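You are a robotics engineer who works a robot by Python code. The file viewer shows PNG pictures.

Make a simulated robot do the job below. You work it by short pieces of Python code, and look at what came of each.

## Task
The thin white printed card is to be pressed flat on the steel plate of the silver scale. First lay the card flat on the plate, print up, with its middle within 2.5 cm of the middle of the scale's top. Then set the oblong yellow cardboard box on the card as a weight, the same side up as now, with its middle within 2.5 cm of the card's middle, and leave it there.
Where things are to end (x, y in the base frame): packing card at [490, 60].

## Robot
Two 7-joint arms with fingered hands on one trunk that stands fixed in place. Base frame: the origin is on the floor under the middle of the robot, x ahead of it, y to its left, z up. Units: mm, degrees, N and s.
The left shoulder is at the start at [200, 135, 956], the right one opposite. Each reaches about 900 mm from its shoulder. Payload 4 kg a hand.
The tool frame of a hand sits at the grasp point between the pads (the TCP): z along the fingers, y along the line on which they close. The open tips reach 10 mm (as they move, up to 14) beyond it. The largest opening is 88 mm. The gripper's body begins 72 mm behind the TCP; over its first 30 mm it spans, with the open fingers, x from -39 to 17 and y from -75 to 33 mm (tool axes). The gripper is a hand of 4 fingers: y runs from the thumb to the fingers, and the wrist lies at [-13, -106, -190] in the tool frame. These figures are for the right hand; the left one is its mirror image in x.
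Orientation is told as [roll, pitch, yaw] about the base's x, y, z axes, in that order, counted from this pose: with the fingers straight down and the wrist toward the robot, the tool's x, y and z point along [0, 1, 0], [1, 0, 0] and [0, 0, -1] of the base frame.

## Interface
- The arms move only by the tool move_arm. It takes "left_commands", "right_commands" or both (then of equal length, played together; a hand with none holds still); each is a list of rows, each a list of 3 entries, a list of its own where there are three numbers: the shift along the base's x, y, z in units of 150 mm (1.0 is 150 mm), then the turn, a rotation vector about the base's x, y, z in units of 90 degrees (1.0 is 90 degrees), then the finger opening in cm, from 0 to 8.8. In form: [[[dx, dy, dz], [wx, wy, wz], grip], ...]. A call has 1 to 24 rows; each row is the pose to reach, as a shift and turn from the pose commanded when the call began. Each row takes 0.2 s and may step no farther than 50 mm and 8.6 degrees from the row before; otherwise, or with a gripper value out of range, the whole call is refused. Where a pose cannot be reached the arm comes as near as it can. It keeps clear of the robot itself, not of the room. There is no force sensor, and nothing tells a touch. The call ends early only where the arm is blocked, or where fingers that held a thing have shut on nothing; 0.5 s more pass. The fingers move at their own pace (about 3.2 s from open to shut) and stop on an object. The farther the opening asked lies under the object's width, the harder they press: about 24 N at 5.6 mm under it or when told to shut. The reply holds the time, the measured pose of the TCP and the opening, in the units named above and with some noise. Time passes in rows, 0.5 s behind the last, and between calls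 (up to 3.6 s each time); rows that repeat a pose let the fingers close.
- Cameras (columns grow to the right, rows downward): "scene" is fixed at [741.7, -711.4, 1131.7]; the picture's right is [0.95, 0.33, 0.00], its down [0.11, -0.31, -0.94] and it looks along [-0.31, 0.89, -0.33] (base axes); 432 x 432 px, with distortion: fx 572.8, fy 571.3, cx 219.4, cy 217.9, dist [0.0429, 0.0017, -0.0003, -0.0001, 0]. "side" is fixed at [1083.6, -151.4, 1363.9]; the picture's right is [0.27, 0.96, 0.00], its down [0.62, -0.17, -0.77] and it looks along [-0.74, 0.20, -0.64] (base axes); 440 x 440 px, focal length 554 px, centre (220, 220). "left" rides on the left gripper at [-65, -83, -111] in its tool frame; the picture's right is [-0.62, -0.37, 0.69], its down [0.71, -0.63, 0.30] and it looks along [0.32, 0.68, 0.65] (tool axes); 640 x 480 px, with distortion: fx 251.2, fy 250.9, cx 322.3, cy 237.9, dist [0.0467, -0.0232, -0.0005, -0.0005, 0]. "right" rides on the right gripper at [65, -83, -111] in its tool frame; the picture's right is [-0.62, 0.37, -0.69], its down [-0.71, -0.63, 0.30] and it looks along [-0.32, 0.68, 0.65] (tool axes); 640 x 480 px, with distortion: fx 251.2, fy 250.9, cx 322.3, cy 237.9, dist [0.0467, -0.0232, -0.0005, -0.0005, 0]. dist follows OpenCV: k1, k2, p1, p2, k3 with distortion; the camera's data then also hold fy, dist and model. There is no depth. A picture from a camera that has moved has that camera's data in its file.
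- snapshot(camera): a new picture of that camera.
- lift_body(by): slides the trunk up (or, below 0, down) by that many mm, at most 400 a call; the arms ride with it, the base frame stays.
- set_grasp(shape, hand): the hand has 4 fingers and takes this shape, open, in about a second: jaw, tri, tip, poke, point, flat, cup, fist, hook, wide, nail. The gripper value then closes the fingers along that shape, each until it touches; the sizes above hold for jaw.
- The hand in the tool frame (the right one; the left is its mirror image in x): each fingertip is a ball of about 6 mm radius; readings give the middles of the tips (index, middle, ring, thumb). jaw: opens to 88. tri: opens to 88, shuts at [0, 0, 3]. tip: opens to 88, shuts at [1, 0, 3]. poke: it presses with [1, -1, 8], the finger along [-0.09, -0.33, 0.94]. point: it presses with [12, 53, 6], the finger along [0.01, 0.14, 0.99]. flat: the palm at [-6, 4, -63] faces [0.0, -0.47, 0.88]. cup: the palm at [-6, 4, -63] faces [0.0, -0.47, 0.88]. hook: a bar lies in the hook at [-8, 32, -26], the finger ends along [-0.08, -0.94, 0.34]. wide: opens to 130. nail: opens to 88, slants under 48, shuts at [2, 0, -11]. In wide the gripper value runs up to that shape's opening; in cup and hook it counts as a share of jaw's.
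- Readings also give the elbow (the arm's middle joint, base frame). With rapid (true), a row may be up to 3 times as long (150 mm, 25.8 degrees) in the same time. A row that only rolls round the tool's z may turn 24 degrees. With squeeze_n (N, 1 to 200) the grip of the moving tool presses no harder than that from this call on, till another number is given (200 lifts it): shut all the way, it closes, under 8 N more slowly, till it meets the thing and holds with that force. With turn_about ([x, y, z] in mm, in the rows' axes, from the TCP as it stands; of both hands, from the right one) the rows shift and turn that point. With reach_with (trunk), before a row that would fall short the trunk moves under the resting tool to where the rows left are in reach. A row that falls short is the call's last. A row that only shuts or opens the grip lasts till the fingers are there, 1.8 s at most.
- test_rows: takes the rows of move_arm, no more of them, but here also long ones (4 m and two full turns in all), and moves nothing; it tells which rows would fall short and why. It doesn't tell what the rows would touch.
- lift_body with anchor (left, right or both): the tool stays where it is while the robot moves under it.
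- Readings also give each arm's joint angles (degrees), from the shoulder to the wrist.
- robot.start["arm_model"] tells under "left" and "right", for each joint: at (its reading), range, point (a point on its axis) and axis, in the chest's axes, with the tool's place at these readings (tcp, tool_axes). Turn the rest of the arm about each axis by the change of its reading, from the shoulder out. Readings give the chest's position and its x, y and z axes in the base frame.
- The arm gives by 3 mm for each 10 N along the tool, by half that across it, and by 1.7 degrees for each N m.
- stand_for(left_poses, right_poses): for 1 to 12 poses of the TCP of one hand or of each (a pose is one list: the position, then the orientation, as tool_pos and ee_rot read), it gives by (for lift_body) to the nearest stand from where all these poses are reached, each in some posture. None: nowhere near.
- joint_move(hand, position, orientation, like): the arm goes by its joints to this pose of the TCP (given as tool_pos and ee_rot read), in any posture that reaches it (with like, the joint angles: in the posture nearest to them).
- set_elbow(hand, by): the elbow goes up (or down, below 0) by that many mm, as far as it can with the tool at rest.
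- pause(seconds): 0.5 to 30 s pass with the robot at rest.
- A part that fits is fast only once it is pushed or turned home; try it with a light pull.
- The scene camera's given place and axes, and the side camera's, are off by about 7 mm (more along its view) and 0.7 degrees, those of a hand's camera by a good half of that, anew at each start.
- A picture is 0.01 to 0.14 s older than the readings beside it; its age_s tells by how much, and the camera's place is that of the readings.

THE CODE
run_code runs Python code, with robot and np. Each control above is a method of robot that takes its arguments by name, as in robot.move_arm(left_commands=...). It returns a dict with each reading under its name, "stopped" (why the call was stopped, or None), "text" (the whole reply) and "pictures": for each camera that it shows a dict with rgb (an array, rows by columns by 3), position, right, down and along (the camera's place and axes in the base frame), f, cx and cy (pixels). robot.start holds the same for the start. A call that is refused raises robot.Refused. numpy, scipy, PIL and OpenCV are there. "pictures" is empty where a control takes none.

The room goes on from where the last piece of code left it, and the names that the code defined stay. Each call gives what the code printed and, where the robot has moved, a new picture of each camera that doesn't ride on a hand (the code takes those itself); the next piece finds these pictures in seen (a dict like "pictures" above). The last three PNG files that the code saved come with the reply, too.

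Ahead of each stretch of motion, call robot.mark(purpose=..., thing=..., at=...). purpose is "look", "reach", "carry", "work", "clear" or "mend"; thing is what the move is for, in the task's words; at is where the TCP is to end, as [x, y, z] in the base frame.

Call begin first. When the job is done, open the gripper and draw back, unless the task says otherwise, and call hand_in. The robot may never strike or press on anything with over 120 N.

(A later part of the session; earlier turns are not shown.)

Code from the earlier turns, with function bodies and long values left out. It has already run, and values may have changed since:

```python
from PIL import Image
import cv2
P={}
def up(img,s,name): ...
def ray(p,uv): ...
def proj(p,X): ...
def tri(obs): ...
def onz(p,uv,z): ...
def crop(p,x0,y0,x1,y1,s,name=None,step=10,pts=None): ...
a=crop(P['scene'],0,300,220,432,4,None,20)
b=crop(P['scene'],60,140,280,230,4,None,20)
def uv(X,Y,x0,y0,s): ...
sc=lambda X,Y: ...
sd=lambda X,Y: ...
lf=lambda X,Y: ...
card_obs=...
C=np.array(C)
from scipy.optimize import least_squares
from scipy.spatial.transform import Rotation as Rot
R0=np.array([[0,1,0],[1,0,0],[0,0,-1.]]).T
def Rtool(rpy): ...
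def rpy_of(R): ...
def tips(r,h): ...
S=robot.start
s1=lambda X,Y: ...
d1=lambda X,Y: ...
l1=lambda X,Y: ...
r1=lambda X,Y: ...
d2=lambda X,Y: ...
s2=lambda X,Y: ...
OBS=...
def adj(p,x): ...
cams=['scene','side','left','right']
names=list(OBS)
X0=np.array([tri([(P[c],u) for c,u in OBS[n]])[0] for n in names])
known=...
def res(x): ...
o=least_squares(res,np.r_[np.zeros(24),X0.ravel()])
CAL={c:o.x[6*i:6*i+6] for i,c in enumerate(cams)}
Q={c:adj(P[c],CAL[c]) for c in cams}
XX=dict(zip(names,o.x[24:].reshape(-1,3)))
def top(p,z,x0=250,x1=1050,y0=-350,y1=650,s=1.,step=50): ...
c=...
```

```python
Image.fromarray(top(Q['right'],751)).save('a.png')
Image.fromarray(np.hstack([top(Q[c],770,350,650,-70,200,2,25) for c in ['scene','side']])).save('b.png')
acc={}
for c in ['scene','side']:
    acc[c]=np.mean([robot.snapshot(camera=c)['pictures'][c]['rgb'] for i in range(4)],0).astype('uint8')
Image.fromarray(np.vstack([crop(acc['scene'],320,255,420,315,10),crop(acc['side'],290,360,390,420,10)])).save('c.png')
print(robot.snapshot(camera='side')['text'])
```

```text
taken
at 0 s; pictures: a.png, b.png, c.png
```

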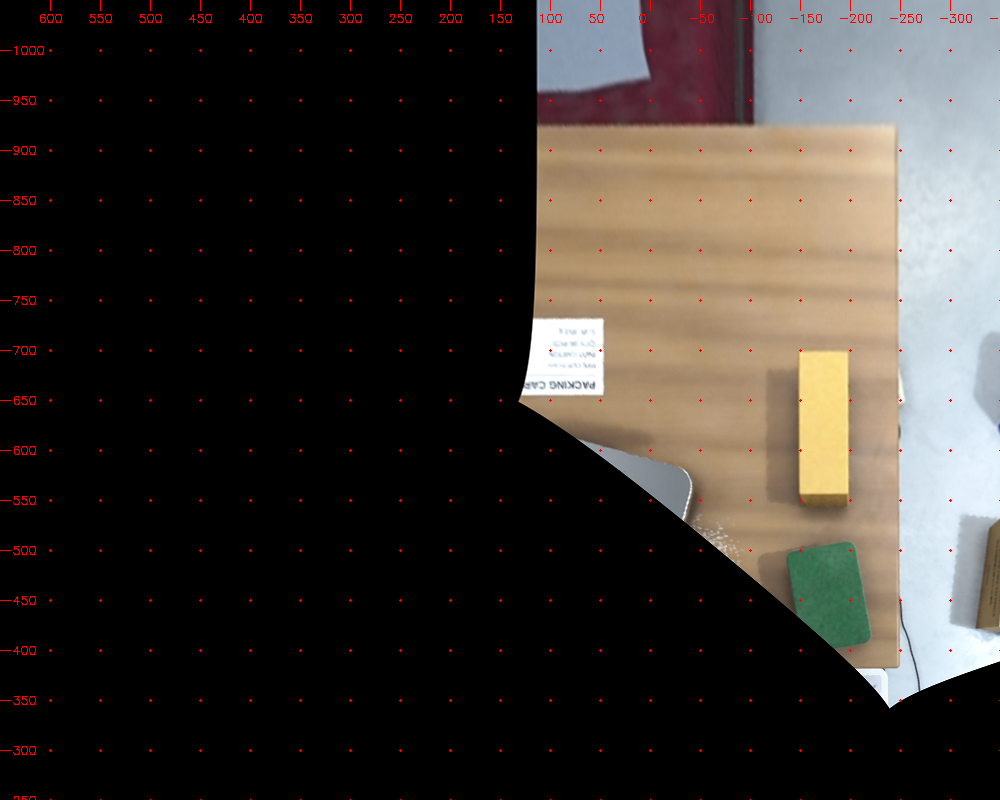

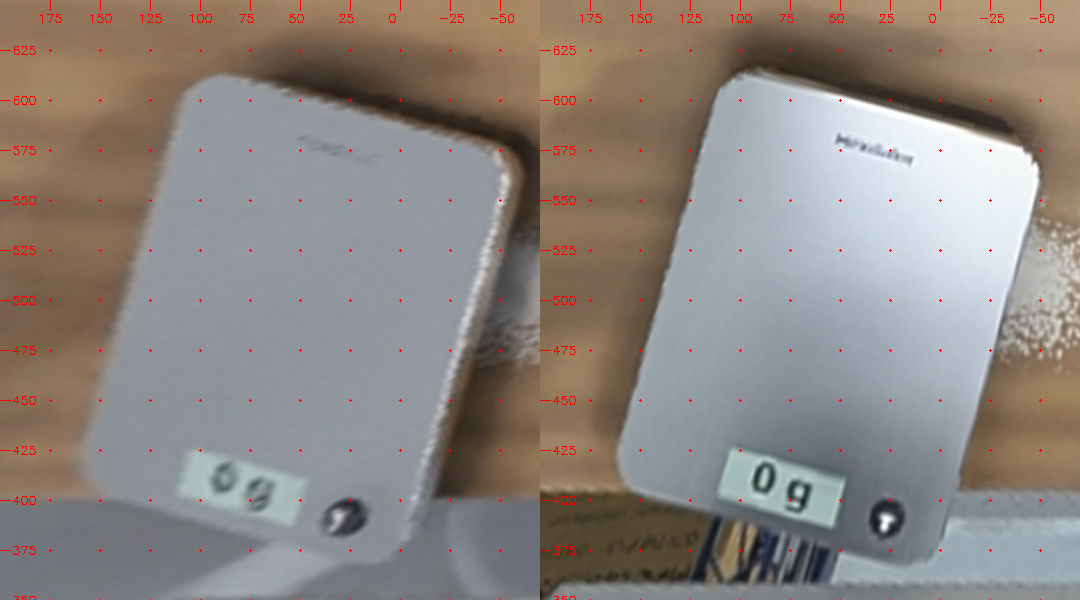

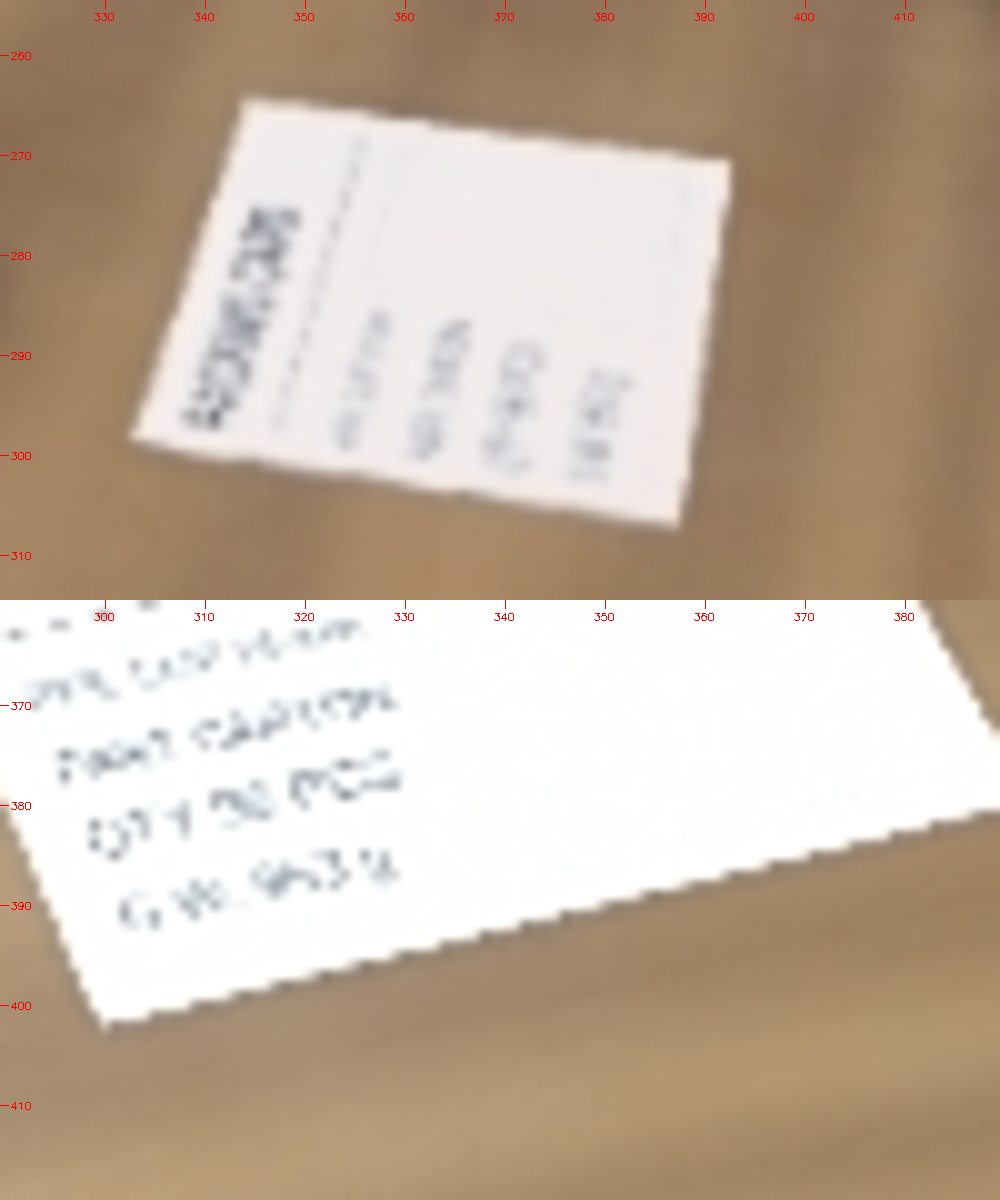

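```python
for i in range(4):
    r=robot.snapshot(camera='right');print([k for k in r if k!='pictures'][:6],r['pictures']['right']['position'],r.get('right_tool_pos'))
AM=S['arm_model'];CH=np.array([200.7,0,955.])
def fk(h,q,ch=None):
    m=AM[h];ch=CH if ch is None else ch
    R=np.eye(3);t=np.zeros(3);pts=[]
    for a,p,q0,qi in zip(m['axis'],m['point'],m['at'],q):
        a=np.array(a);p=np.array(p);pts.append(R@p+t+ch)
        Ri=Rot.from_rotvec(a/np.linalg.norm(a)*np.radians(qi-q0)).as_matrix()
        t=R@(p-Ri@p)+t;R=R@Ri
    return R@np.array(m['tcp'])+t+ch,R@np.array(m['tool_axes']).T,np.array(pts)
def ik(h,p,R,q0,ch=None):
    rg=np.array(AM[h]['range'])
    def f(q):
        a,b,_=fk(h,q,ch);return np.r_[a-p,Rot.from_matrix(b@R.T).as_rotvec()*300,(q-q0)*.02]
    o=least_squares(f,np.clip(q0,rg[:,0]+1.1,rg[:,1]-1.1),bounds=(rg[:,0]+1,rg[:,1]-1));return o.x,np.linalg.norm(o.fun[:6])
Rz=lambda a:Rot.from_euler('z',a,degrees=True).as_matrix()
Rx=lambda a:Rot.from_euler('x',a,degrees=True).as_matrix()
Ry=lambda a:Rot.from_euler('y',a,degrees=True).as_matrix()
def Rup(tilt,yaw=0): return Rz(yaw)@Rx(90-tilt)@Rz(-90)@R0
print(Rup(0))
CMD={'left':[np.array([538.,198.4,1042.8]),R0.copy(),8.8],'right':[np.array([506.8,-264.1,992.]),R0.copy(),8.8]}
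def row(h,p,R,g):
    p0,Rr,_=CMD[h]
    return [[float(v) for v in (np.array(p)-p0)/150],[float(v) for v in Rot.from_matrix(R@Rr.T).as_rotvec(degrees=True)/90],float(g)]
def sim(h,W,q,ch=None):
    p0,Ra,_=fk(h,q,ch)
    for p,R in W:
        p=np.array(p,float);rv=Rot.from_matrix(R@Ra.T).as_rotvec()
        for s in np.linspace(0,1,9)[1:]: q,e=ik(h,p0+(p-p0)*s,Rot.from_rotvec(rv*s).as_matrix()@Ra,q,ch)
        pts=fk(h,q,ch)[2];print(h,p,q,round(e,1),'elbow',pts[3],'wrist',pts[5]);p0,Ra=p,R
WR=[([735,-340,800],Rup(15)),([735,-277,751],Rup(0)),([735,-277,830],Rup(10)),([478,10,790],Rup(15,-15)),([465,-40,800],Rup(20,-15)),([608,-176,850],Rz(-90)@R0),([608,-176,770],Rz(-90)@R0),([490,58,800],Rz(-15)@R0)]
WL=[([694,125,760],Rz(-30)@R0),([735,-200,760],Rz(-30)@R0),([650,100,900],Rz(-45)@R0),([503,105,780],Rz(-60)@R0)]
sim('right',WR,np.array(S['right_joint angles']));sim('left',WL,np.array(S['left_joint angles']))
print(robot.test_rows(right_commands=[row('right',p,R,4) for p,R in WR])['text'])
print(robot.test_rows(left_commands=[row('left',p,R,4) for p,R in WL])['text'])
Image.fromarray(crop(P['left'],80,120,380,340,4,None,20)).save('a.png')
Image.fromarray(crop(P['scene'],340,0,432,270,4,None,20)).save('b.png')
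```

```text
['stopped', 'text', 'taken'] [ 422.4 -199.2 1103.3] None
['stopped', 'text', 'taken'] [ 422.4 -199.2 1103.3] None
['stopped', 'text', 'taken'] [ 422.4 -199.2 1103.3] None
['stopped', 'text', 'taken'] [ 422.4 -199.2 1103.3] None
[[ 1.  0.  0.]
 [ 0. -0.  1.]
 [ 0. -1. -0.]]
right [ 735. -340.  800.] [31.8 64.2 -6.4 56.1 35.7 86.2 43.2] 0.0 elbow [ 486.9 -318.  1079.4] wrist [ 722.4 -496.   951.4]
right [ 735. -277.  751.] [32.5 71.1  0.1 59.7 42.4 86.  39.9] 0.0 elbow [ 497.5 -324.5 1037.6] wrist [ 722.4 -466.9  856.8]
right [ 735. -277.  830.] [28.9 57.6 -3.5 67.1 38.8 83.7 44.2] 0.0 elbow [ 482.1 -293.6 1117.9] wrist [ 722.4 -445.6  967.2]
right [478.  10. 790.] [-25.4  31.8 -29.7 146.   91.6  52.3  14.6] 37.8 elbow [ 403.6  -58.3 1245. ] wrist [ 471.7 -141.   941.6]
right [465. -40. 800.] [-54.   73.4 -84.7 146.   88.1 106.1  12.5] 42.4 elbow [ 433.   123.6 1055.4] wrist [ 467.4 -183.9  967.1]
right [ 608. -176.  850.] [ -61.3   96.  -109.1  119.1   66.6   77.8   31.1] 0.0 elbow [403.4 163.6 930.1] wrist [ 595.4  -70.2 1039.9]
right [ 608. -176.  770.] [-63.5 103.1 -99.9 121.   75.6  74.3  34.6] 0.0 elbow [389.7 164.2 880.4] wrist [595.4 -70.2 959.9]
right [490.  58. 800.] [-110.1  102.4 -104.1  144.5   97.3   73.1  -18.4] 0.0 elbow [111.9 209.7 886.9] wrist [384.4  73.2 989.8]
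left [694. 125. 760.] [  -1.8   37.   -11.5  118.6  104.2   28.2 -133.5] 0.0 elbow [ 445.4  134.6 1221.7] wrist [608.6 188.9 949.8]
left [ 735. -200.  760.] [ -26.9   47.9    6.1   92.3  124.5   -5.1 -126.5] 0.0 elbow [ 458.1   -0.8 1170.1] wrist [ 649.6 -136.1  949.8]
left [650. 100. 900.] [  66.6   62.    94.4  119.1  111.3  -43.6 -171. ] 0.0 elbow [ 359.4  411.  1127.4] wrist [ 584.   183.8 1089.8]
left [503. 105. 780.] [  79.    74.8   86.1  146.    90.1  -38.7 -171. ] 2.2 elbow [ 302.5  469.9 1047.8] wrist [463.3 202.4 969.8]
right hand would fall short: row 4, 5, 6 (row 4: joint 4 at its end (1 is at the shoulder); short by 50.0 mm and 2.0 degrees; another posture of the arm reaches the last pose; with reach_with the robot looks for a place from which the rows are in reach)
right fingertips at the last pose, as now bent (base frame): [[539.0, 50.0, 799.0], [536.0, 37.0, 798.0], [532.0, 23.0, 801.0], [442.0, 71.0, 800.0]]
every row is in reach
left fingertips at the last pose, as now bent (base frame): [[523.0, 60.0, 779.0], [535.0, 66.0, 778.0], [548.0, 73.0, 781.0], [478.0, 148.0, 780.0]]
at 0 s; pictures: scene, side, a.png, b.png
```

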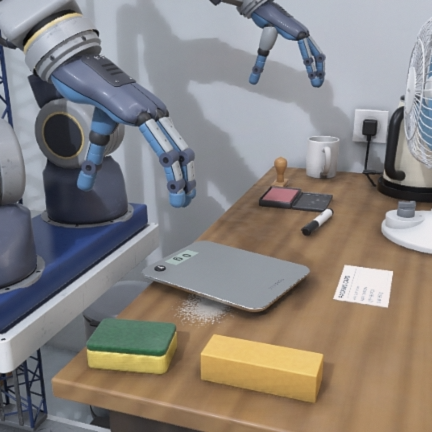

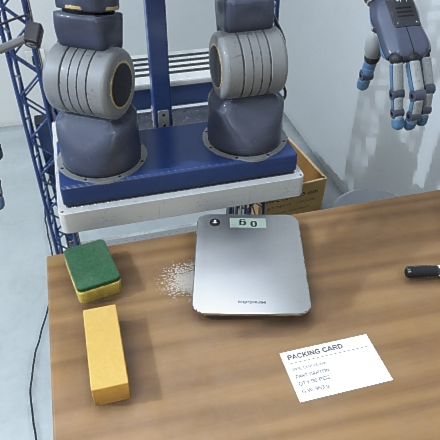

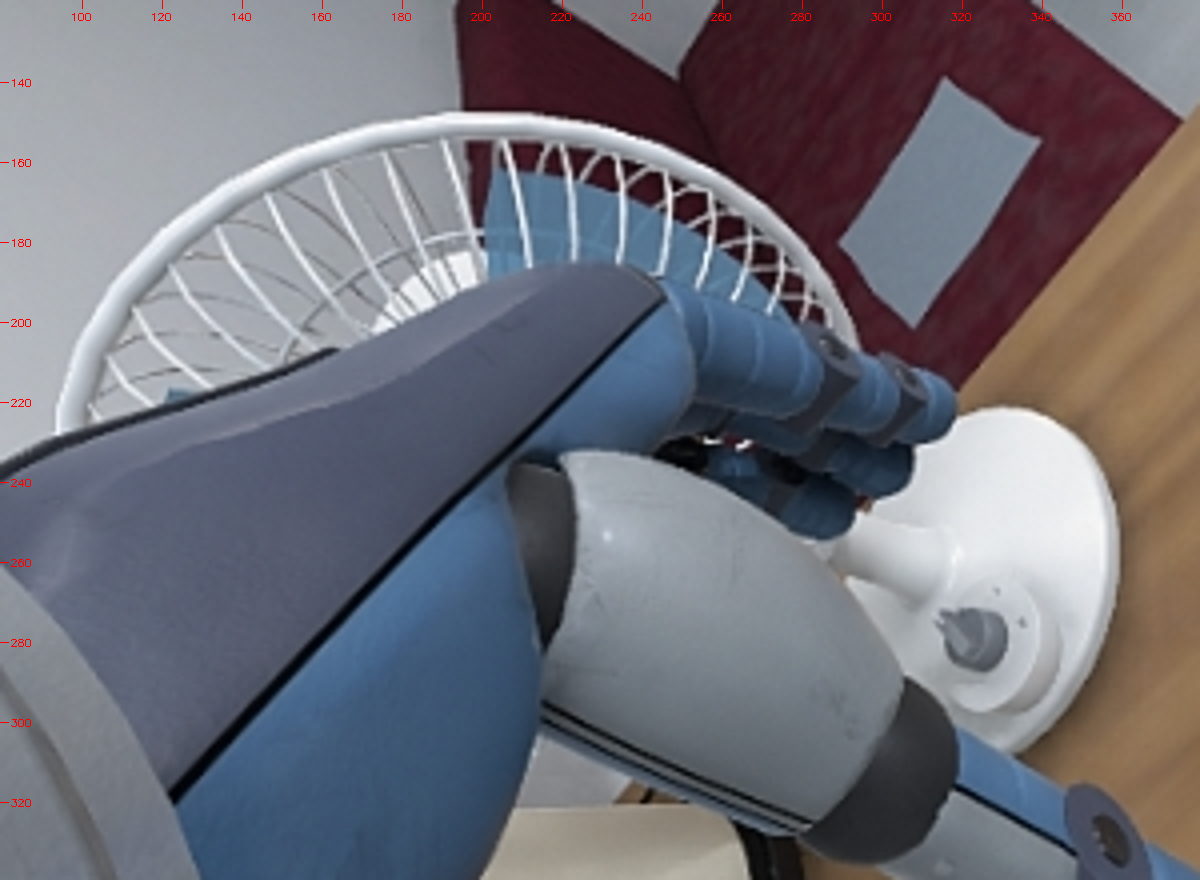

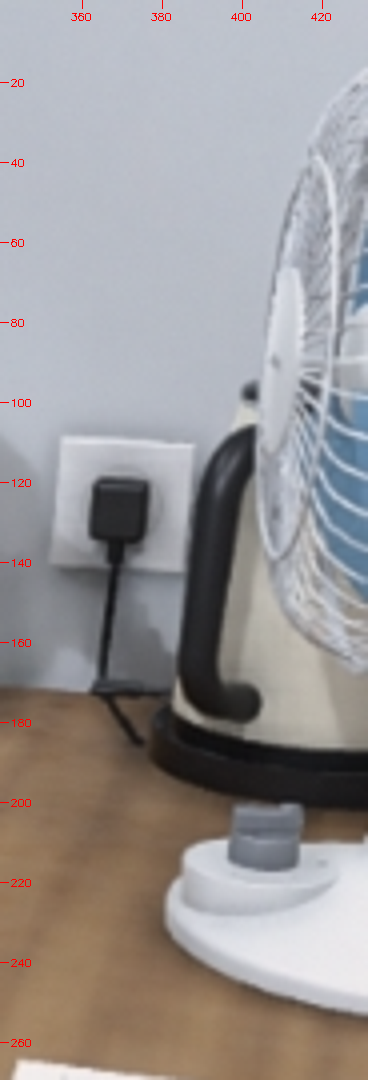

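```python
def Rpin(yaw,tilt): return Rz(yaw)@Ry(-tilt)@R0
print(Rpin(-105,25))
WR=[([735,-340,760],Rup(0)),([735,-277,751],Rup(0)),([735,-277,830],Rup(5)),([540,44,800],Rup(15,75)),([580,34,800],Rup(30,75)),([608,-176,850],Rz(-90)@R0),([608,-176,770],Rz(-90)@R0),([490,58,800],Rz(-105)@R0)]
sim('right',WR,np.array(S['right_joint angles']))
print(robot.test_rows(right_commands=[row('right',p,R,4) for p,R in WR])['text'])
for yw in [0,-40]:
    WL=[([694,125,760],Rz(yw)@R0),([735,-210,760],Rz(yw)@R0),([560,100,880],Rpin(-70,10)),([446,69,780],Rpin(-105,20))]
    sim('left',WL,np.array(S['left_joint angles']))
    print(robot.test_rows(left_commands=[row('left',p,R,4) for p,R in WL])['text'])
```

```text
[[ 1.  -0.2 -0.1]
 [-0.3 -0.9 -0.4]
 [ 0.   0.4 -0.9]]
right [ 735. -340.  760.] [36.  78.  -3.1 42.3 42.6 97.3 43.1] 0.0 elbow [ 489.9 -348.4  994.6] wrist [ 722.4 -529.9  865.8]
right [ 735. -277.  751.] [31.5 71.1 -2.  59.7 44.2 86.7 39.1] 0.0 elbow [ 500.1 -320.4 1037.5] wrist [ 722.4 -466.9  856.8]
right [ 735. -277.  830.] [29.6 60.  -3.9 65.  42.2 87.7 43. ] 0.0 elbow [ 485.7 -300.7 1104. ] wrist [ 722.4 -456.9  952. ]
right [540.  44. 800.] [-8.6 45.4  8.4 97.8 13.4 71.  23. ] 0.0 elbow [ 478.   -87.5 1182.6] wrist [687.4  -8.6 951.4]
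right [580.  34. 800.] [-10.9  41.    5.4  98.2   9.1  61.2  24.8] 0.0 elbow [ 458.5  -81.4 1203.4] wrist [684.5  -7.1 986.6]
right [ 608. -176.  850.] [-45.1  30.4 -44.6 119.1 -23.6  43.7 112.1] 0.0 elbow [ 362.7   -7.9 1253.1] wrist [ 595.5  -70.2 1039.9]
right [ 608. -176.  770.] [-41.8  41.6 -40.7 121.  -20.8  32.4 116. ] 0.0 elbow [ 409.7   20.4 1206.5] wrist [595.5 -70.2 959.9]
right [490.  58. 800.] [-70.5  37.  -33.4 115.1  -2.4  63.3 144. ] 0.0 elbow [ 299.4   86.  1224.7] wrist [505.3 163.5 989.8]
every row is in reach
right fingertips at the last pose, as now bent (base frame): [[482.0, 10.0, 799.0], [468.0, 12.0, 798.0], [455.0, 16.0, 801.0], [503.0, 106.0, 800.0]]
left [694. 125. 760.] [ 21.4  37.2  25.4 123.6  36.9 -19.6 -45. ] 0.0 elbow [ 433.1  209.2 1222.5] wrist [588.1 137.6 949.8]
left [ 735. -210.  760.] [-20.9  52.9  26.3  87.5  96.1 -38.9 -79.7] 0.0 elbow [ 481.     9.8 1146.4] wrist [ 629.1 -197.4  949.8]
left [560. 100. 880.] [ 77.   39.8  76.6 130.8  15.7  27.6 -91.6] 0.0 elbow [ 288.   358.3 1226.7] wrist [ 524.9  233.3 1048.5]
left [446.  69. 780.] [  69.5   60.5   64.   137.9   -2.1   36.4 -111.5] 0.0 elbow [ 343.4  424.7 1118.8] wrist [500.8 224.6 922.1]
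every row is in reach
left fingertips at the last pose, as now bent (base frame): [[429.0, 25.0, 795.0], [442.0, 20.0, 795.0], [456.0, 18.0, 798.0], [458.0, 114.0, 763.0]]
left [694. 125. 760.] [   1.    38.1  -10.2  115.5   91.7   32.6 -131.4] 0.0 elbow [ 450.5  146.  1216.7] wrist [621.  202.8 949.8]
left [ 735. -210.  760.] [-39.   49.6 -13.4  90.   75.9  14.5 -77.1] 0.0 elbow [ 436.4  -45.5 1162.1] wrist [ 662.  -132.2  949.8]
left [560. 100. 880.] [  -8.1   17.1  -28.1  130.8   69.2   61.1 -140.1] 0.0 elbow [ 337.9  133.  1290.3] wrist [ 524.9  233.3 1048.5]
left [446.  69. 780.] [  19.4   34.1    3.2  137.9   53.4   60.1 -171. ] 0.0 elbow [ 419.9  210.3 1233.2] wrist [500.7 224.6 922.1]
every row is in reach
left fingertips at the last pose, as now bent (base frame): [[429.0, 25.0, 795.0], [442.0, 20.0, 795.0], [456.0, 18.0, 798.0], [458.0, 114.0, 763.0]]
at 0 s; pictures: scene, side
```

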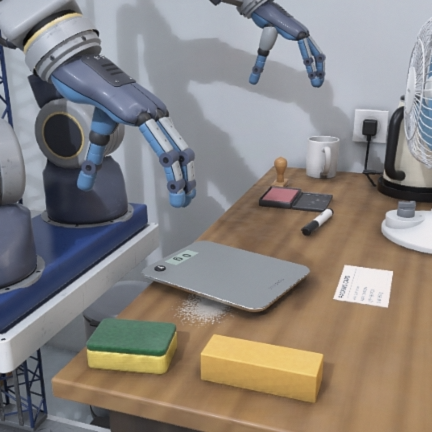

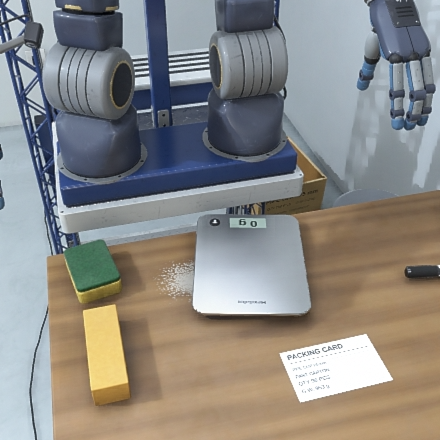

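```python
from scipy.interpolate import PchipInterpolator
def path(h,W,n,ease=.25):
    # W: list of (fraction, pos, R, grip)
    p0,Ra,g0=CMD[h]
    ts=[0]+[w[0] for w in W]
    Y=[np.r_[p0,0,0,0,g0]]+[np.r_[w[1],Rot.from_matrix(w[2]@Ra.T).as_rotvec(),w[3]] for w in W]
    f=PchipInterpolator(ts,np.array(Y,float))
    t=np.linspace(0,1,1001);v=np.minimum(1,np.minimum(t,1-t)/ease+.05) if ease>0 else np.ones_like(t)
    s=np.cumsum(v);s=(s-s[0])/(s[-1]-s[0])
    out=[]
    for si in np.interp(np.arange(1,n+1)/n,t,s):
        y=f(si);out.append((y[:3],Rot.from_rotvec(y[3:6]).as_matrix()@Ra,float(np.clip(y[6],0,8.8))))
    return out
def steps(h,T):
    A=[CMD[h]]+T
    return max(np.linalg.norm(a[0]-b[0]) for a,b in zip(A,A[1:])),max(np.degrees(Rot.from_matrix(a[1]@b[1].T).magnitude()) for a,b in zip(A,A[1:]))
def go(test=False,kw={},**T):
    args={h+'_commands':[row(h,*w) for w in t] for h,t in T.items()}
    if test:
        print({h:np.round(steps(h,t),1) for h,t in T.items()});print(robot.test_rows(**args)['text']);return
    global LAST
    r=robot.move_arm(**args,**kw);LAST=r
    if r['stopped']: print('STOPPED',r['text'])
    else:
        for h,t in T.items(): CMD[h]=[np.array(t[-1][0],float),t[-1][1],t[-1][2]]
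        print(r['text'])
    for h in T: print('cmd',h,CMD[h][0],rpy_of(CMD[h][1]),'tips',tips(r,h).round(1).tolist())
    return r
def snap(c):
    p=robot.snapshot(camera=c)['pictures'][c]
    return adj(p,CAL[c]) if c in('scene','side') else p
RL=Rz(-30)@R0
TL=path('left',[(.7,[675,130,860],Rz(-26)@R0,3.0),(1,[693,125,782],RL,3.0)],20)
TR=path('right',[(.6,[655,-335,875],Rot.from_rotvec(.6*Rot.from_matrix(Rup(0)@R0.T).as_rotvec()).as_matrix()@R0,5.),(1,[735,-330,752],Rup(0),4.)],20)
go(True,left=TL,right=TR)
assert steps('right',TR)[1]<8.5
robot.mark(purpose='reach',thing='thin white printed card',at=[693,125,760])
r=go(left=TL,right=TR)
L1=snap('left');R1=snap('right')
up(L1['rgb'],1.7,'a.png');up(R1['rgb'],1.7,'b.png')
```

```text
{'left': array([24.2,  2.9]), 'right': array([23.8,  7.7])}
every row is in reach
left fingertips at the last pose, as now bent (base frame): [[733.0, 96.0, 781.0], [740.0, 108.0, 780.0], [747.0, 120.0, 783.0], [649.0, 150.0, 782.0]]
right fingertips at the last pose, as now bent (base frame): [[740.0, -328.0, 704.0], [726.0, -327.0, 703.0], [712.0, -330.0, 703.0], [735.0, -329.0, 803.0]]
t: 4.5
left_tool_pos: [693.8, 124.3, 782.4]
left_ee_rot: [0.0, -0.1, -29.9]
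left_finger_gap: 28.3
left_shape: jaw
left_fingertips: [[-5.2, 20.9, 3.9], [9.0, 19.8, 3.1], [23.2, 22.5, -0.2], [0.3, -21.9, 3.1]]
left_joint angles: [0.3, 33.3, -8.9, 119.1, 98.4, 26.0, -128.2]
left_elbow: [431.0, 141.1, 1235.4]
right_tool_pos: [736.0, -330.4, 751.8]
right_ee_rot: [93.7, 89.7, 3.6]
right_finger_gap: 41.0
right_shape: jaw
right_fingertips: [[4.5, 27.0, 2.5], [-9.6, 26.0, 3.3], [-23.6, 26.7, 0.0], [-0.1, -27.2, 3.1]]
right_joint angles: [35.8, 76.8, -1.8, 46.0, 41.9, 94.4, 41.9]
right_elbow: [491.8, -344.9, 1003.2]
left joints allow a turn about the tool's z of: [190.0, -360.0]
right joints allow a turn about the tool's z of: [10.0, -140.0]
trunk travel left (down, up): [-411.0, 359.0]
chest position: [201.8, -0.3, 956.6]
chest axes: [[1.0, 0.0, -0.0017], [0.0, 1.0, 0.0003], [0.0017, -0.0003, 1.0]]
cmd left [693. 125. 782.] [  0.   0. -30.] tips [[709.3, 109.4, 778.5], [715.5, 122.2, 779.3], [724.9, 133.2, 782.6], [675.0, 135.5, 779.3]]
code8:39: UserWarning: Gimbal lock detected. Setting third angle to zero since it is not possible to uniquely determine all angles.
  r=go(left=TL,right=TR)
cmd right [ 735. -330.  752.] [90. 90.  0.] tips [[740.6, -327.9, 724.8], [726.5, -327.1, 725.8], [712.5, -330.4, 725.0], [735.8, -327.3, 779.0]]
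at 5 s; pictures: scene, side, a.png, b.png
```

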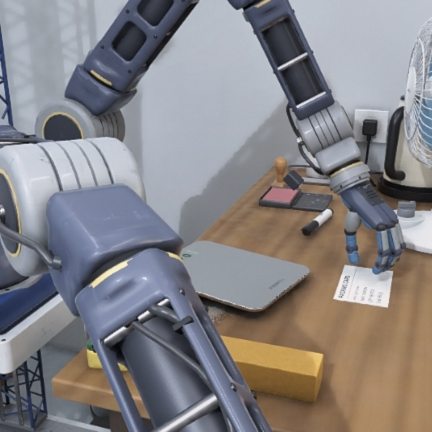

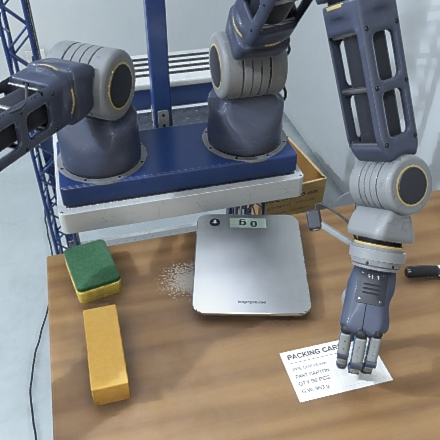

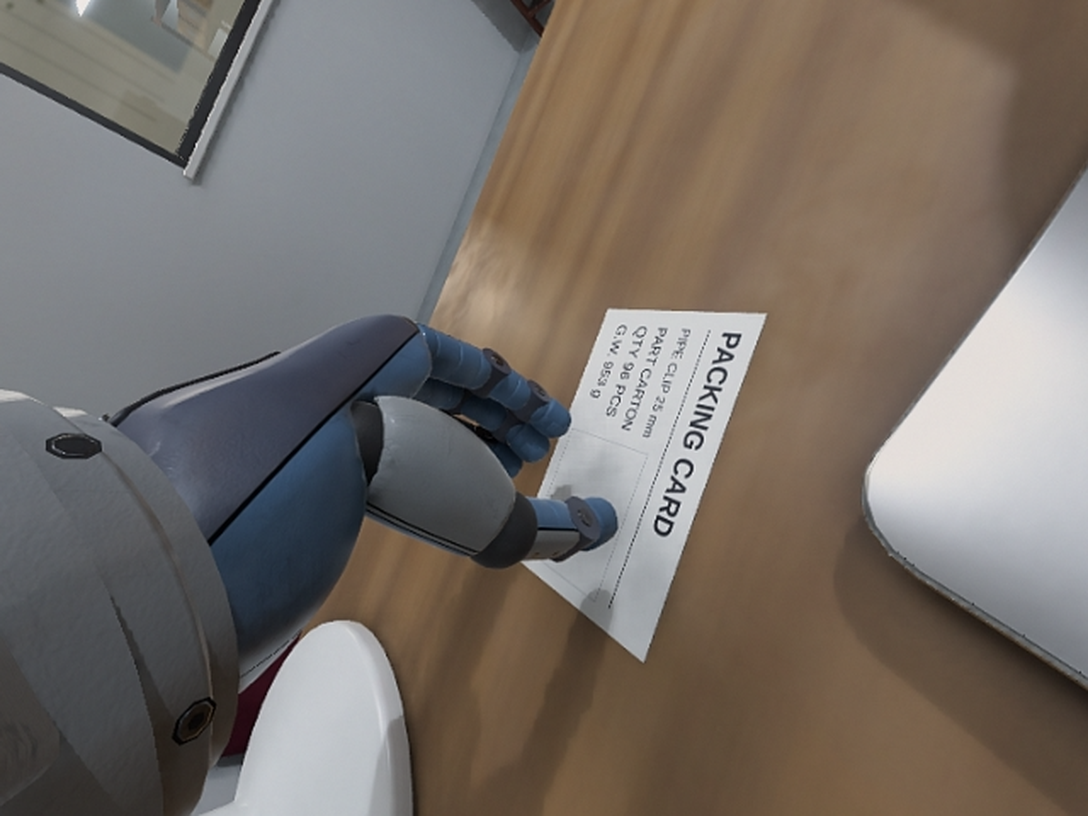

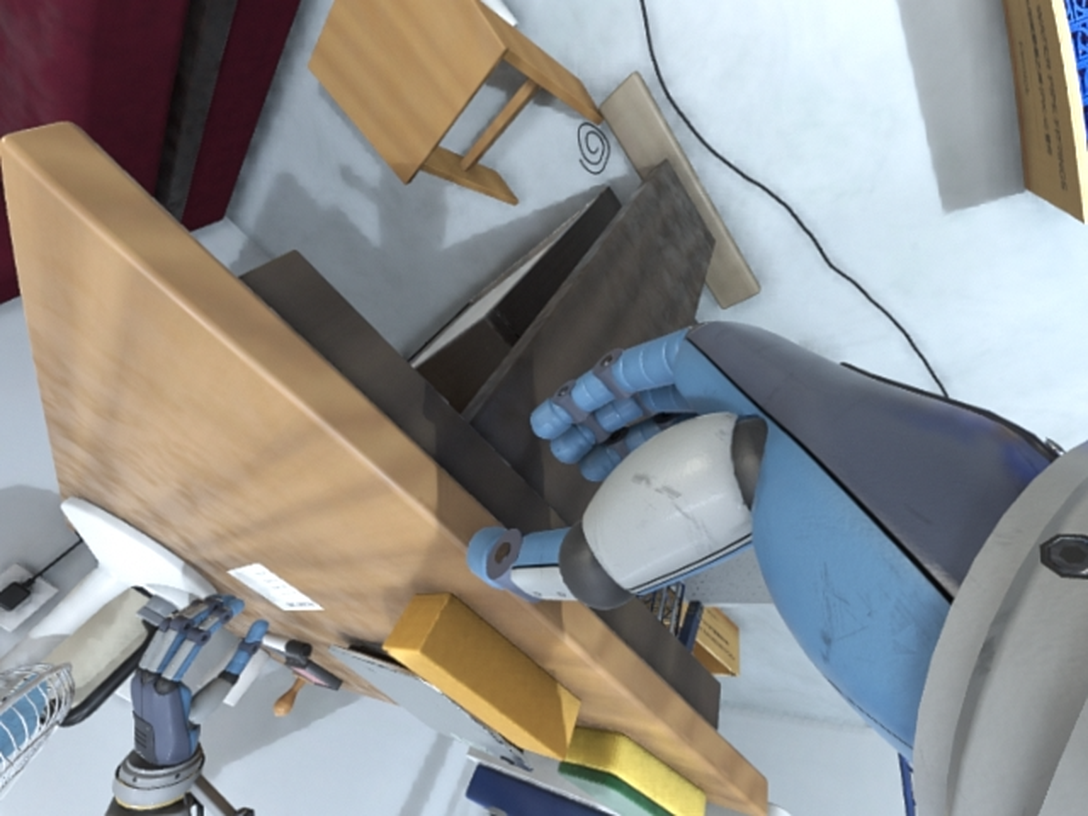

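```python
import warnings;warnings.filterwarnings('ignore')
cl=[uv(767,313,0,0,1.7),uv(645,662,0,0,1.7),uv(523,563,0,0,1.7),uv(607,308,0,0,1.7)]
for z in [747,750,753]:
    A=np.array([onz(L1,u,z) for u in cl]);print(z,A[:,:2].round(1).tolist(),np.linalg.norm(A[0]-A[1]).round(1),np.linalg.norm(A[0]-A[3]).round(1))
def adjh(p,x):
    B=np.array([p['right'],p['down'],p['along']]).T
    return adj(p,np.r_[B@x[:3],B@x[3:]])
PIC={'scene':(P['scene'],0),'side':(P['side'],1),'left':(P['left'],2),'right':(P['right'],3),'L1':(L1,2),'R1':(R1,3)}
O2={k:list(v) for k,v in OBS.items()}
for n,i in [('c0',0),('c1',1),('c3',3)]: O2[n].append(('L1',cl[i]))
for n,(a,b) in {'c0':(324,610),'c3':(259,563),'c2':(227,571),'b3':(418,650),'b2':(383,647),'b0':(564,760),'b3b':(451,594),'b0b':(581,701)}.items(): O2[n].append(('R1',uv(a,b,0,0,1.7)))
def bundle(O2,PIC):
    names=list(O2);pn=[k for k in PIC if PIC[k][1]>1];m=24+3*len(pn)
    def cams_(x):
        Q={}
        for k,(p,i) in PIC.items():
            Q[k]=adj(p,x[6*i:6*i+6]) if i<2 else adjh(p,x[6*i:6*i+6])
            if i>1: j=24+3*pn.index(k);Q[k]['position']=Q[k]['position']+x[j:j+3]
        return Q
    def res(x):
        Q=cams_(x);X=x[m:].reshape(-1,3);r=list(x[24:m]/.8)
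        for i in range(4):
            k=1 if i<2 else .55
            r+=list(x[6*i:6*i+3]/(4.5*k))+list(x[6*i+3:6*i+6]/(.45*k))
        for n,Xi in zip(names,X):
            for c,u in O2[n]: r+=list((proj(Q[c],Xi)[0]-u)/.6)
        for c,u,Xk in known: r+=list((proj(Q[c],Xk)[0]-u)/1.5)
        zz=np.array([X[names.index(n)][2] for n in ['c0','c1','c2','c3','b0b','b3b','t0']]);r+=list((zz-zz.mean())/.7)
        return np.array(r)
    X0=np.array([tri([(PIC[c][0],u) for c,u in O2[n]])[0] for n in names])
    o=least_squares(res,np.r_[np.zeros(m),X0.ravel()],loss='soft_l1')
    print(o.cost,o.x[:24].reshape(4,6))
    for n,X in zip(names,o.x[m:].reshape(-1,3)): print(n,X)
    return o.x
x=bundle(O2,PIC)
CAL={c:x[6*i:6*i+6] for i,c in enumerate(cams)}
def snap(c):
    p=robot.snapshot(camera=c)['pictures'][c]
    return adj(p,CAL[c]) if c in('scene','side') else adjh(p,CAL[c])
Lc=adjh(L1,CAL['left']);Rc=adjh(R1,CAL['right'])
crop(Lc,260,190,420,350,6,'a.png',20,proj(Lc,tips(r,'left')))
crop(Rc,100,200,400,420,4,'b.png',20,np.vstack([proj(Rc,tips(r,'right')),proj(Rc,tips(r,'left')),proj(Rc,[[x_,-249,751] for x_ in range(600,900,20)])]))
```

```text
747 [[662.4, 40.6], [662.2, 170.3], [733.8, 170.4], [741.4, 39.9]] 129.8 79.1
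750 [[660.8, 42.0], [660.7, 169.1], [730.8, 169.1], [738.3, 41.3]] 127.1 77.5
753 [[659.3, 43.4], [659.2, 167.8], [727.8, 167.9], [735.1, 42.7]] 124.5 75.8
18.253165583552075 [[ 1.9 -1.4  5.5  0.   0.2 -0.1]
 [-6.7  0.6 -4.1  0.3  0.   0.4]
 [ 1.2  6.  -4.4 -0.1  0.2  0.1]
 [-0.7  0.8  3.6 -0.1  0.2  0.2]]
c0 [654.8  47.8 750.1]
c1 [654.8 175.  750.2]
c2 [731.8 175.1 750.1]
c3 [731.7  47.3 749.9]
b0 [ 542.9 -197.5  783.5]
b1 [ 542.9 -154.   783.7]
b2 [ 671.7 -154.3  783.3]
b3 [ 671.9 -197.7  783.1]
b0b [ 543.6 -198.1  750.2]
b3b [ 671.9 -197.8  750.3]
t0 [ 380.4 -248.2  749. ]
btn [389.5  27.6 769.5]
dp0 [385.7  54.4 768.8]
dp1 [401.5 113.2 768.7]
dp2 [424.  106.2 768.2]
dp3 [408.   48.  767.8]
at 5 s; pictures: a.png, b.png
```

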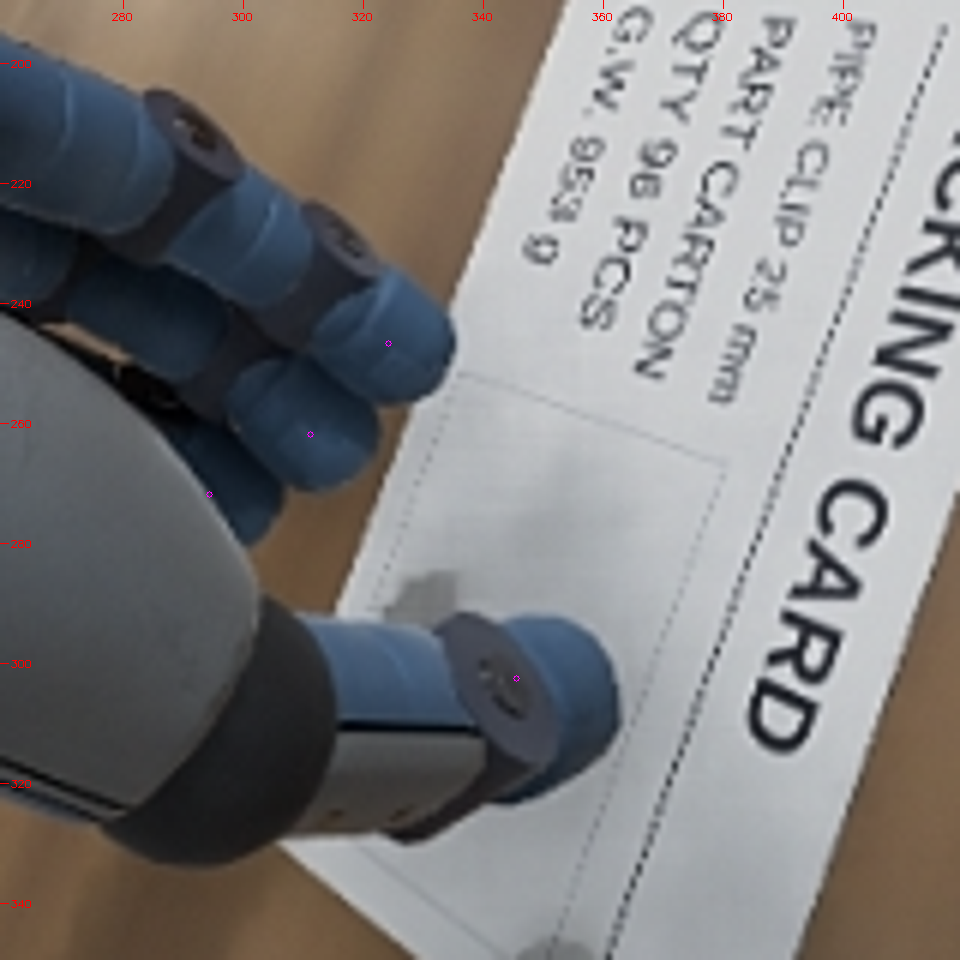

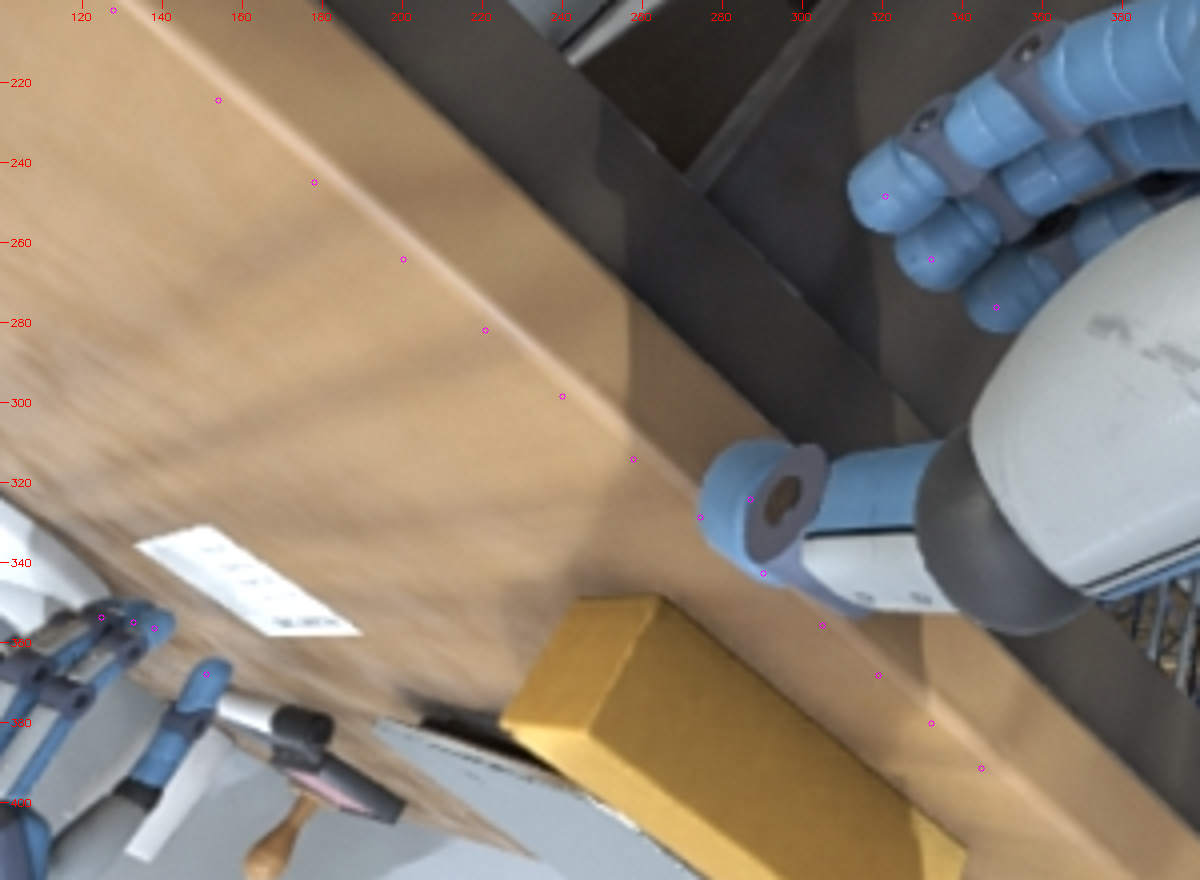

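```python
robot.mark(purpose='reach',thing='thin white printed card',at=[693,125,757.5])
r=go(left=path('left',[(.6,[693,125,763],RL,3.0),(1,[693,125,757.5],RL,3.0)],5))
L2=snap('left');R2=snap('right')
crop(L2,260,150,480,430,4,'a.png',20,proj(L2,tips(r,'left')))
crop(snap('scene'),320,230,420,320,8,'b.png',20)
```

```text
t: 6.0
left_tool_pos: [693.3, 125.4, 760.6]
left_ee_rot: [0.0, -0.1, -29.9]
left_finger_gap: 29.7
left_shape: jaw
left_fingertips: [[-5.0, 21.0, 2.6], [9.0, 19.8, 3.1], [23.2, 22.5, -0.2], [0.3, -21.9, 3.1]]
left_joint angles: [0.0, 36.4, -9.2, 119.0, 104.5, 27.0, -134.4]
left_elbow: [444.3, 138.9, 1222.4]
right_tool_pos: [735.5, -330.1, 751.4]
right_ee_rot: [83.5, 89.7, -6.5]
right_finger_gap: 41.0
right_shape: jaw
right_fingertips: [[4.5, 27.0, 2.5], [-9.6, 26.0, 3.3], [-23.6, 26.7, 0.0], [-0.1, -27.2, 3.1]]
right_joint angles: [35.8, 76.8, -1.8, 46.2, 41.8, 94.3, 41.8]
right_elbow: [491.8, -344.9, 1003.2]
left joints allow a turn about the tool's z of: [190.0, -360.0]
trunk travel left (down, up): [-411.0, 359.0]
chest position: [201.6, -0.3, 956.8]
chest axes: [[1.0, 0.0, -0.0014], [0.0, 1.0, 0.0004], [0.0014, -0.0004, 1.0]]
cmd left [693.  125.  757.5] [  0.   0. -30.] tips [[709.0, 110.6, 758.0], [715.0, 123.3, 757.5], [724.4, 134.3, 760.8], [674.5, 136.6, 757.5]]
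at 6 s; pictures: scene, side, a.png, b.png
```

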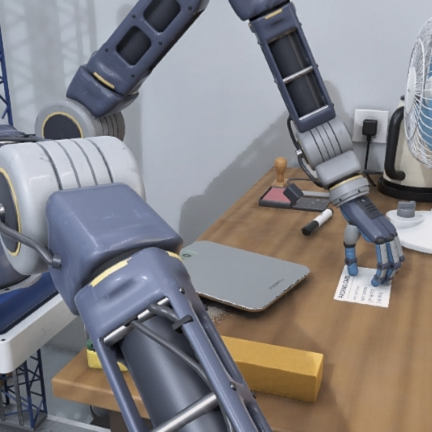

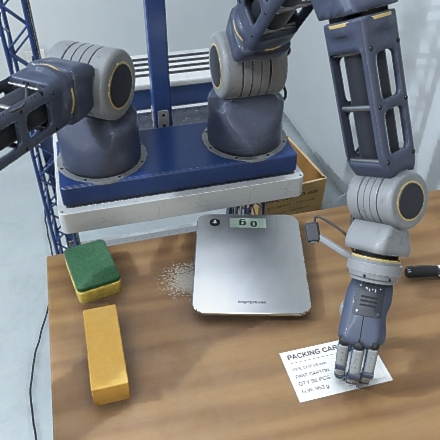

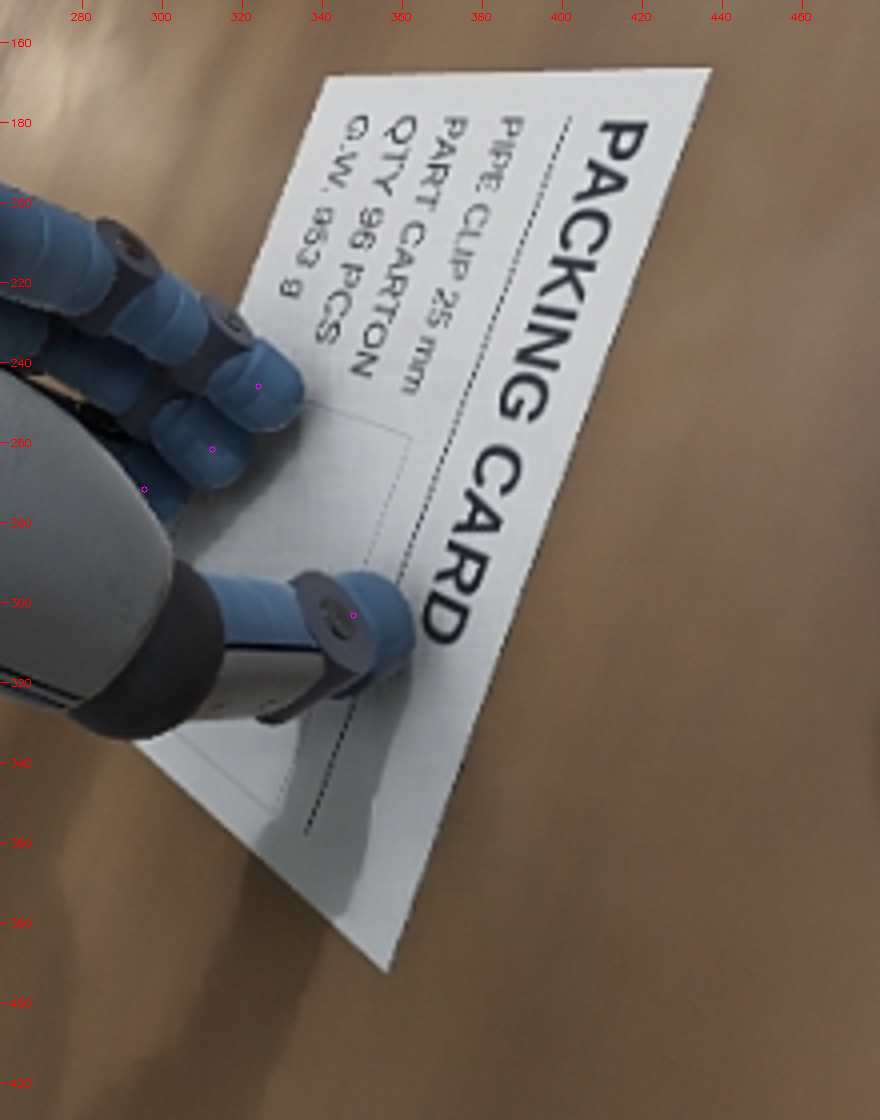

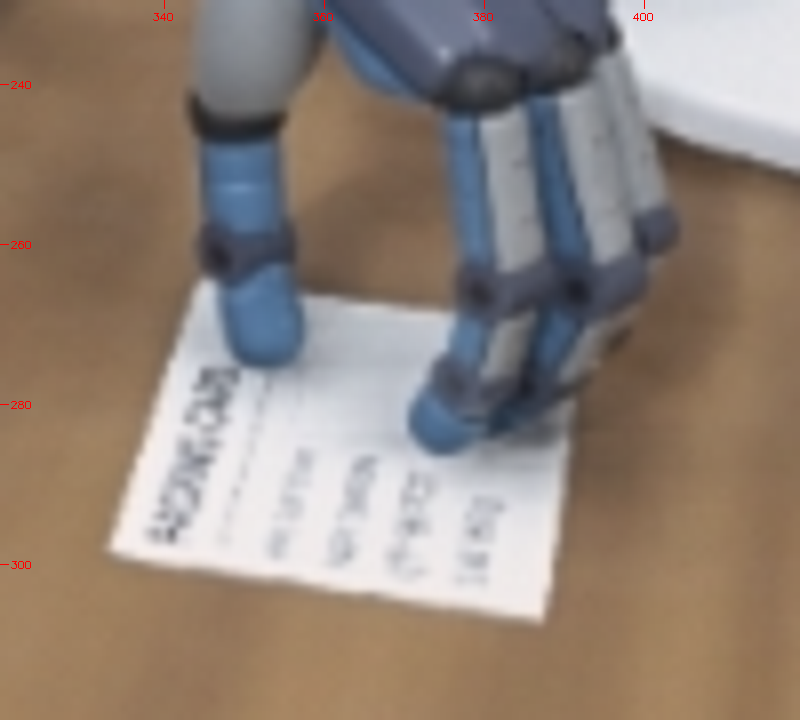

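```python
T=path('left',[(.45,[727,50,757.5],RL,3.0),(1,[737,-50,757.5],RL,3.0)],14,.2)
go(True,left=T)
robot.mark(purpose='work',thing='thin white printed card',at=[737,-212,757.5])
r=go(left=T)
L2=snap('left');R2=snap('right')
crop(L2,260,150,480,430,3,'a.png',20,proj(L2,tips(r,'left')))
Image.fromarray(np.hstack([top(p,750,620,850,-320,60,1.5) for p in [L2,R2]])).save('b.png')
```

```text
{'left': array([16.2,  0. ])}
every row is in reach
left fingertips at the last pose, as now bent (base frame): [[751.0, -64.0, 755.0], [759.0, -53.0, 755.0], [767.0, -41.0, 758.0], [718.0, -39.0, 755.0]]
t: 9.3
left_tool_pos: [738.0, -51.1, 759.7]
left_ee_rot: [0.0, -0.2, -29.8]
left_finger_gap: 33.4
left_shape: jaw
left_fingertips: [[-4.4, 26.0, 3.5], [9.0, 19.8, 3.1], [23.2, 22.5, -0.2], [0.9, -22.9, 2.3]]
left_joint angles: [-16.6, 41.4, -2.1, 106.7, 114.0, 10.9, -125.4]
left_elbow: [455.1, 61.5, 1202.9]
right_tool_pos: [735.5, -330.2, 751.6]
right_ee_rot: [83.9, 89.6, -6.1]
right_finger_gap: 41.0
right_shape: jaw
right_fingertips: [[4.5, 27.0, 2.5], [-9.6, 26.0, 3.3], [-23.6, 26.7, 0.0], [-0.1, -27.2, 3.1]]
right_joint angles: [35.8, 76.8, -1.8, 46.2, 41.8, 94.2, 41.8]
right_elbow: [491.8, -343.7, 1005.1]
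left joints allow a turn about the tool's z of: [170.0, -350.0]
trunk travel left (down, up): [-411.0, 359.0]
chest position: [202.3, -0.8, 955.2]
chest axes: [[1.0, 0.0, -0.0015], [0.0, 1.0, 0.0004], [0.0015, -0.0004, 1.0]]
cmd left [737.  -50.  757.5] [  0.   0. -30.] tips [[758.4, -67.8, 756.3], [759.7, -53.1, 756.7], [769.1, -42.1, 760.0], [718.6, -38.9, 757.3]]
at 9 s; pictures: scene, side, a.png, b.png
```

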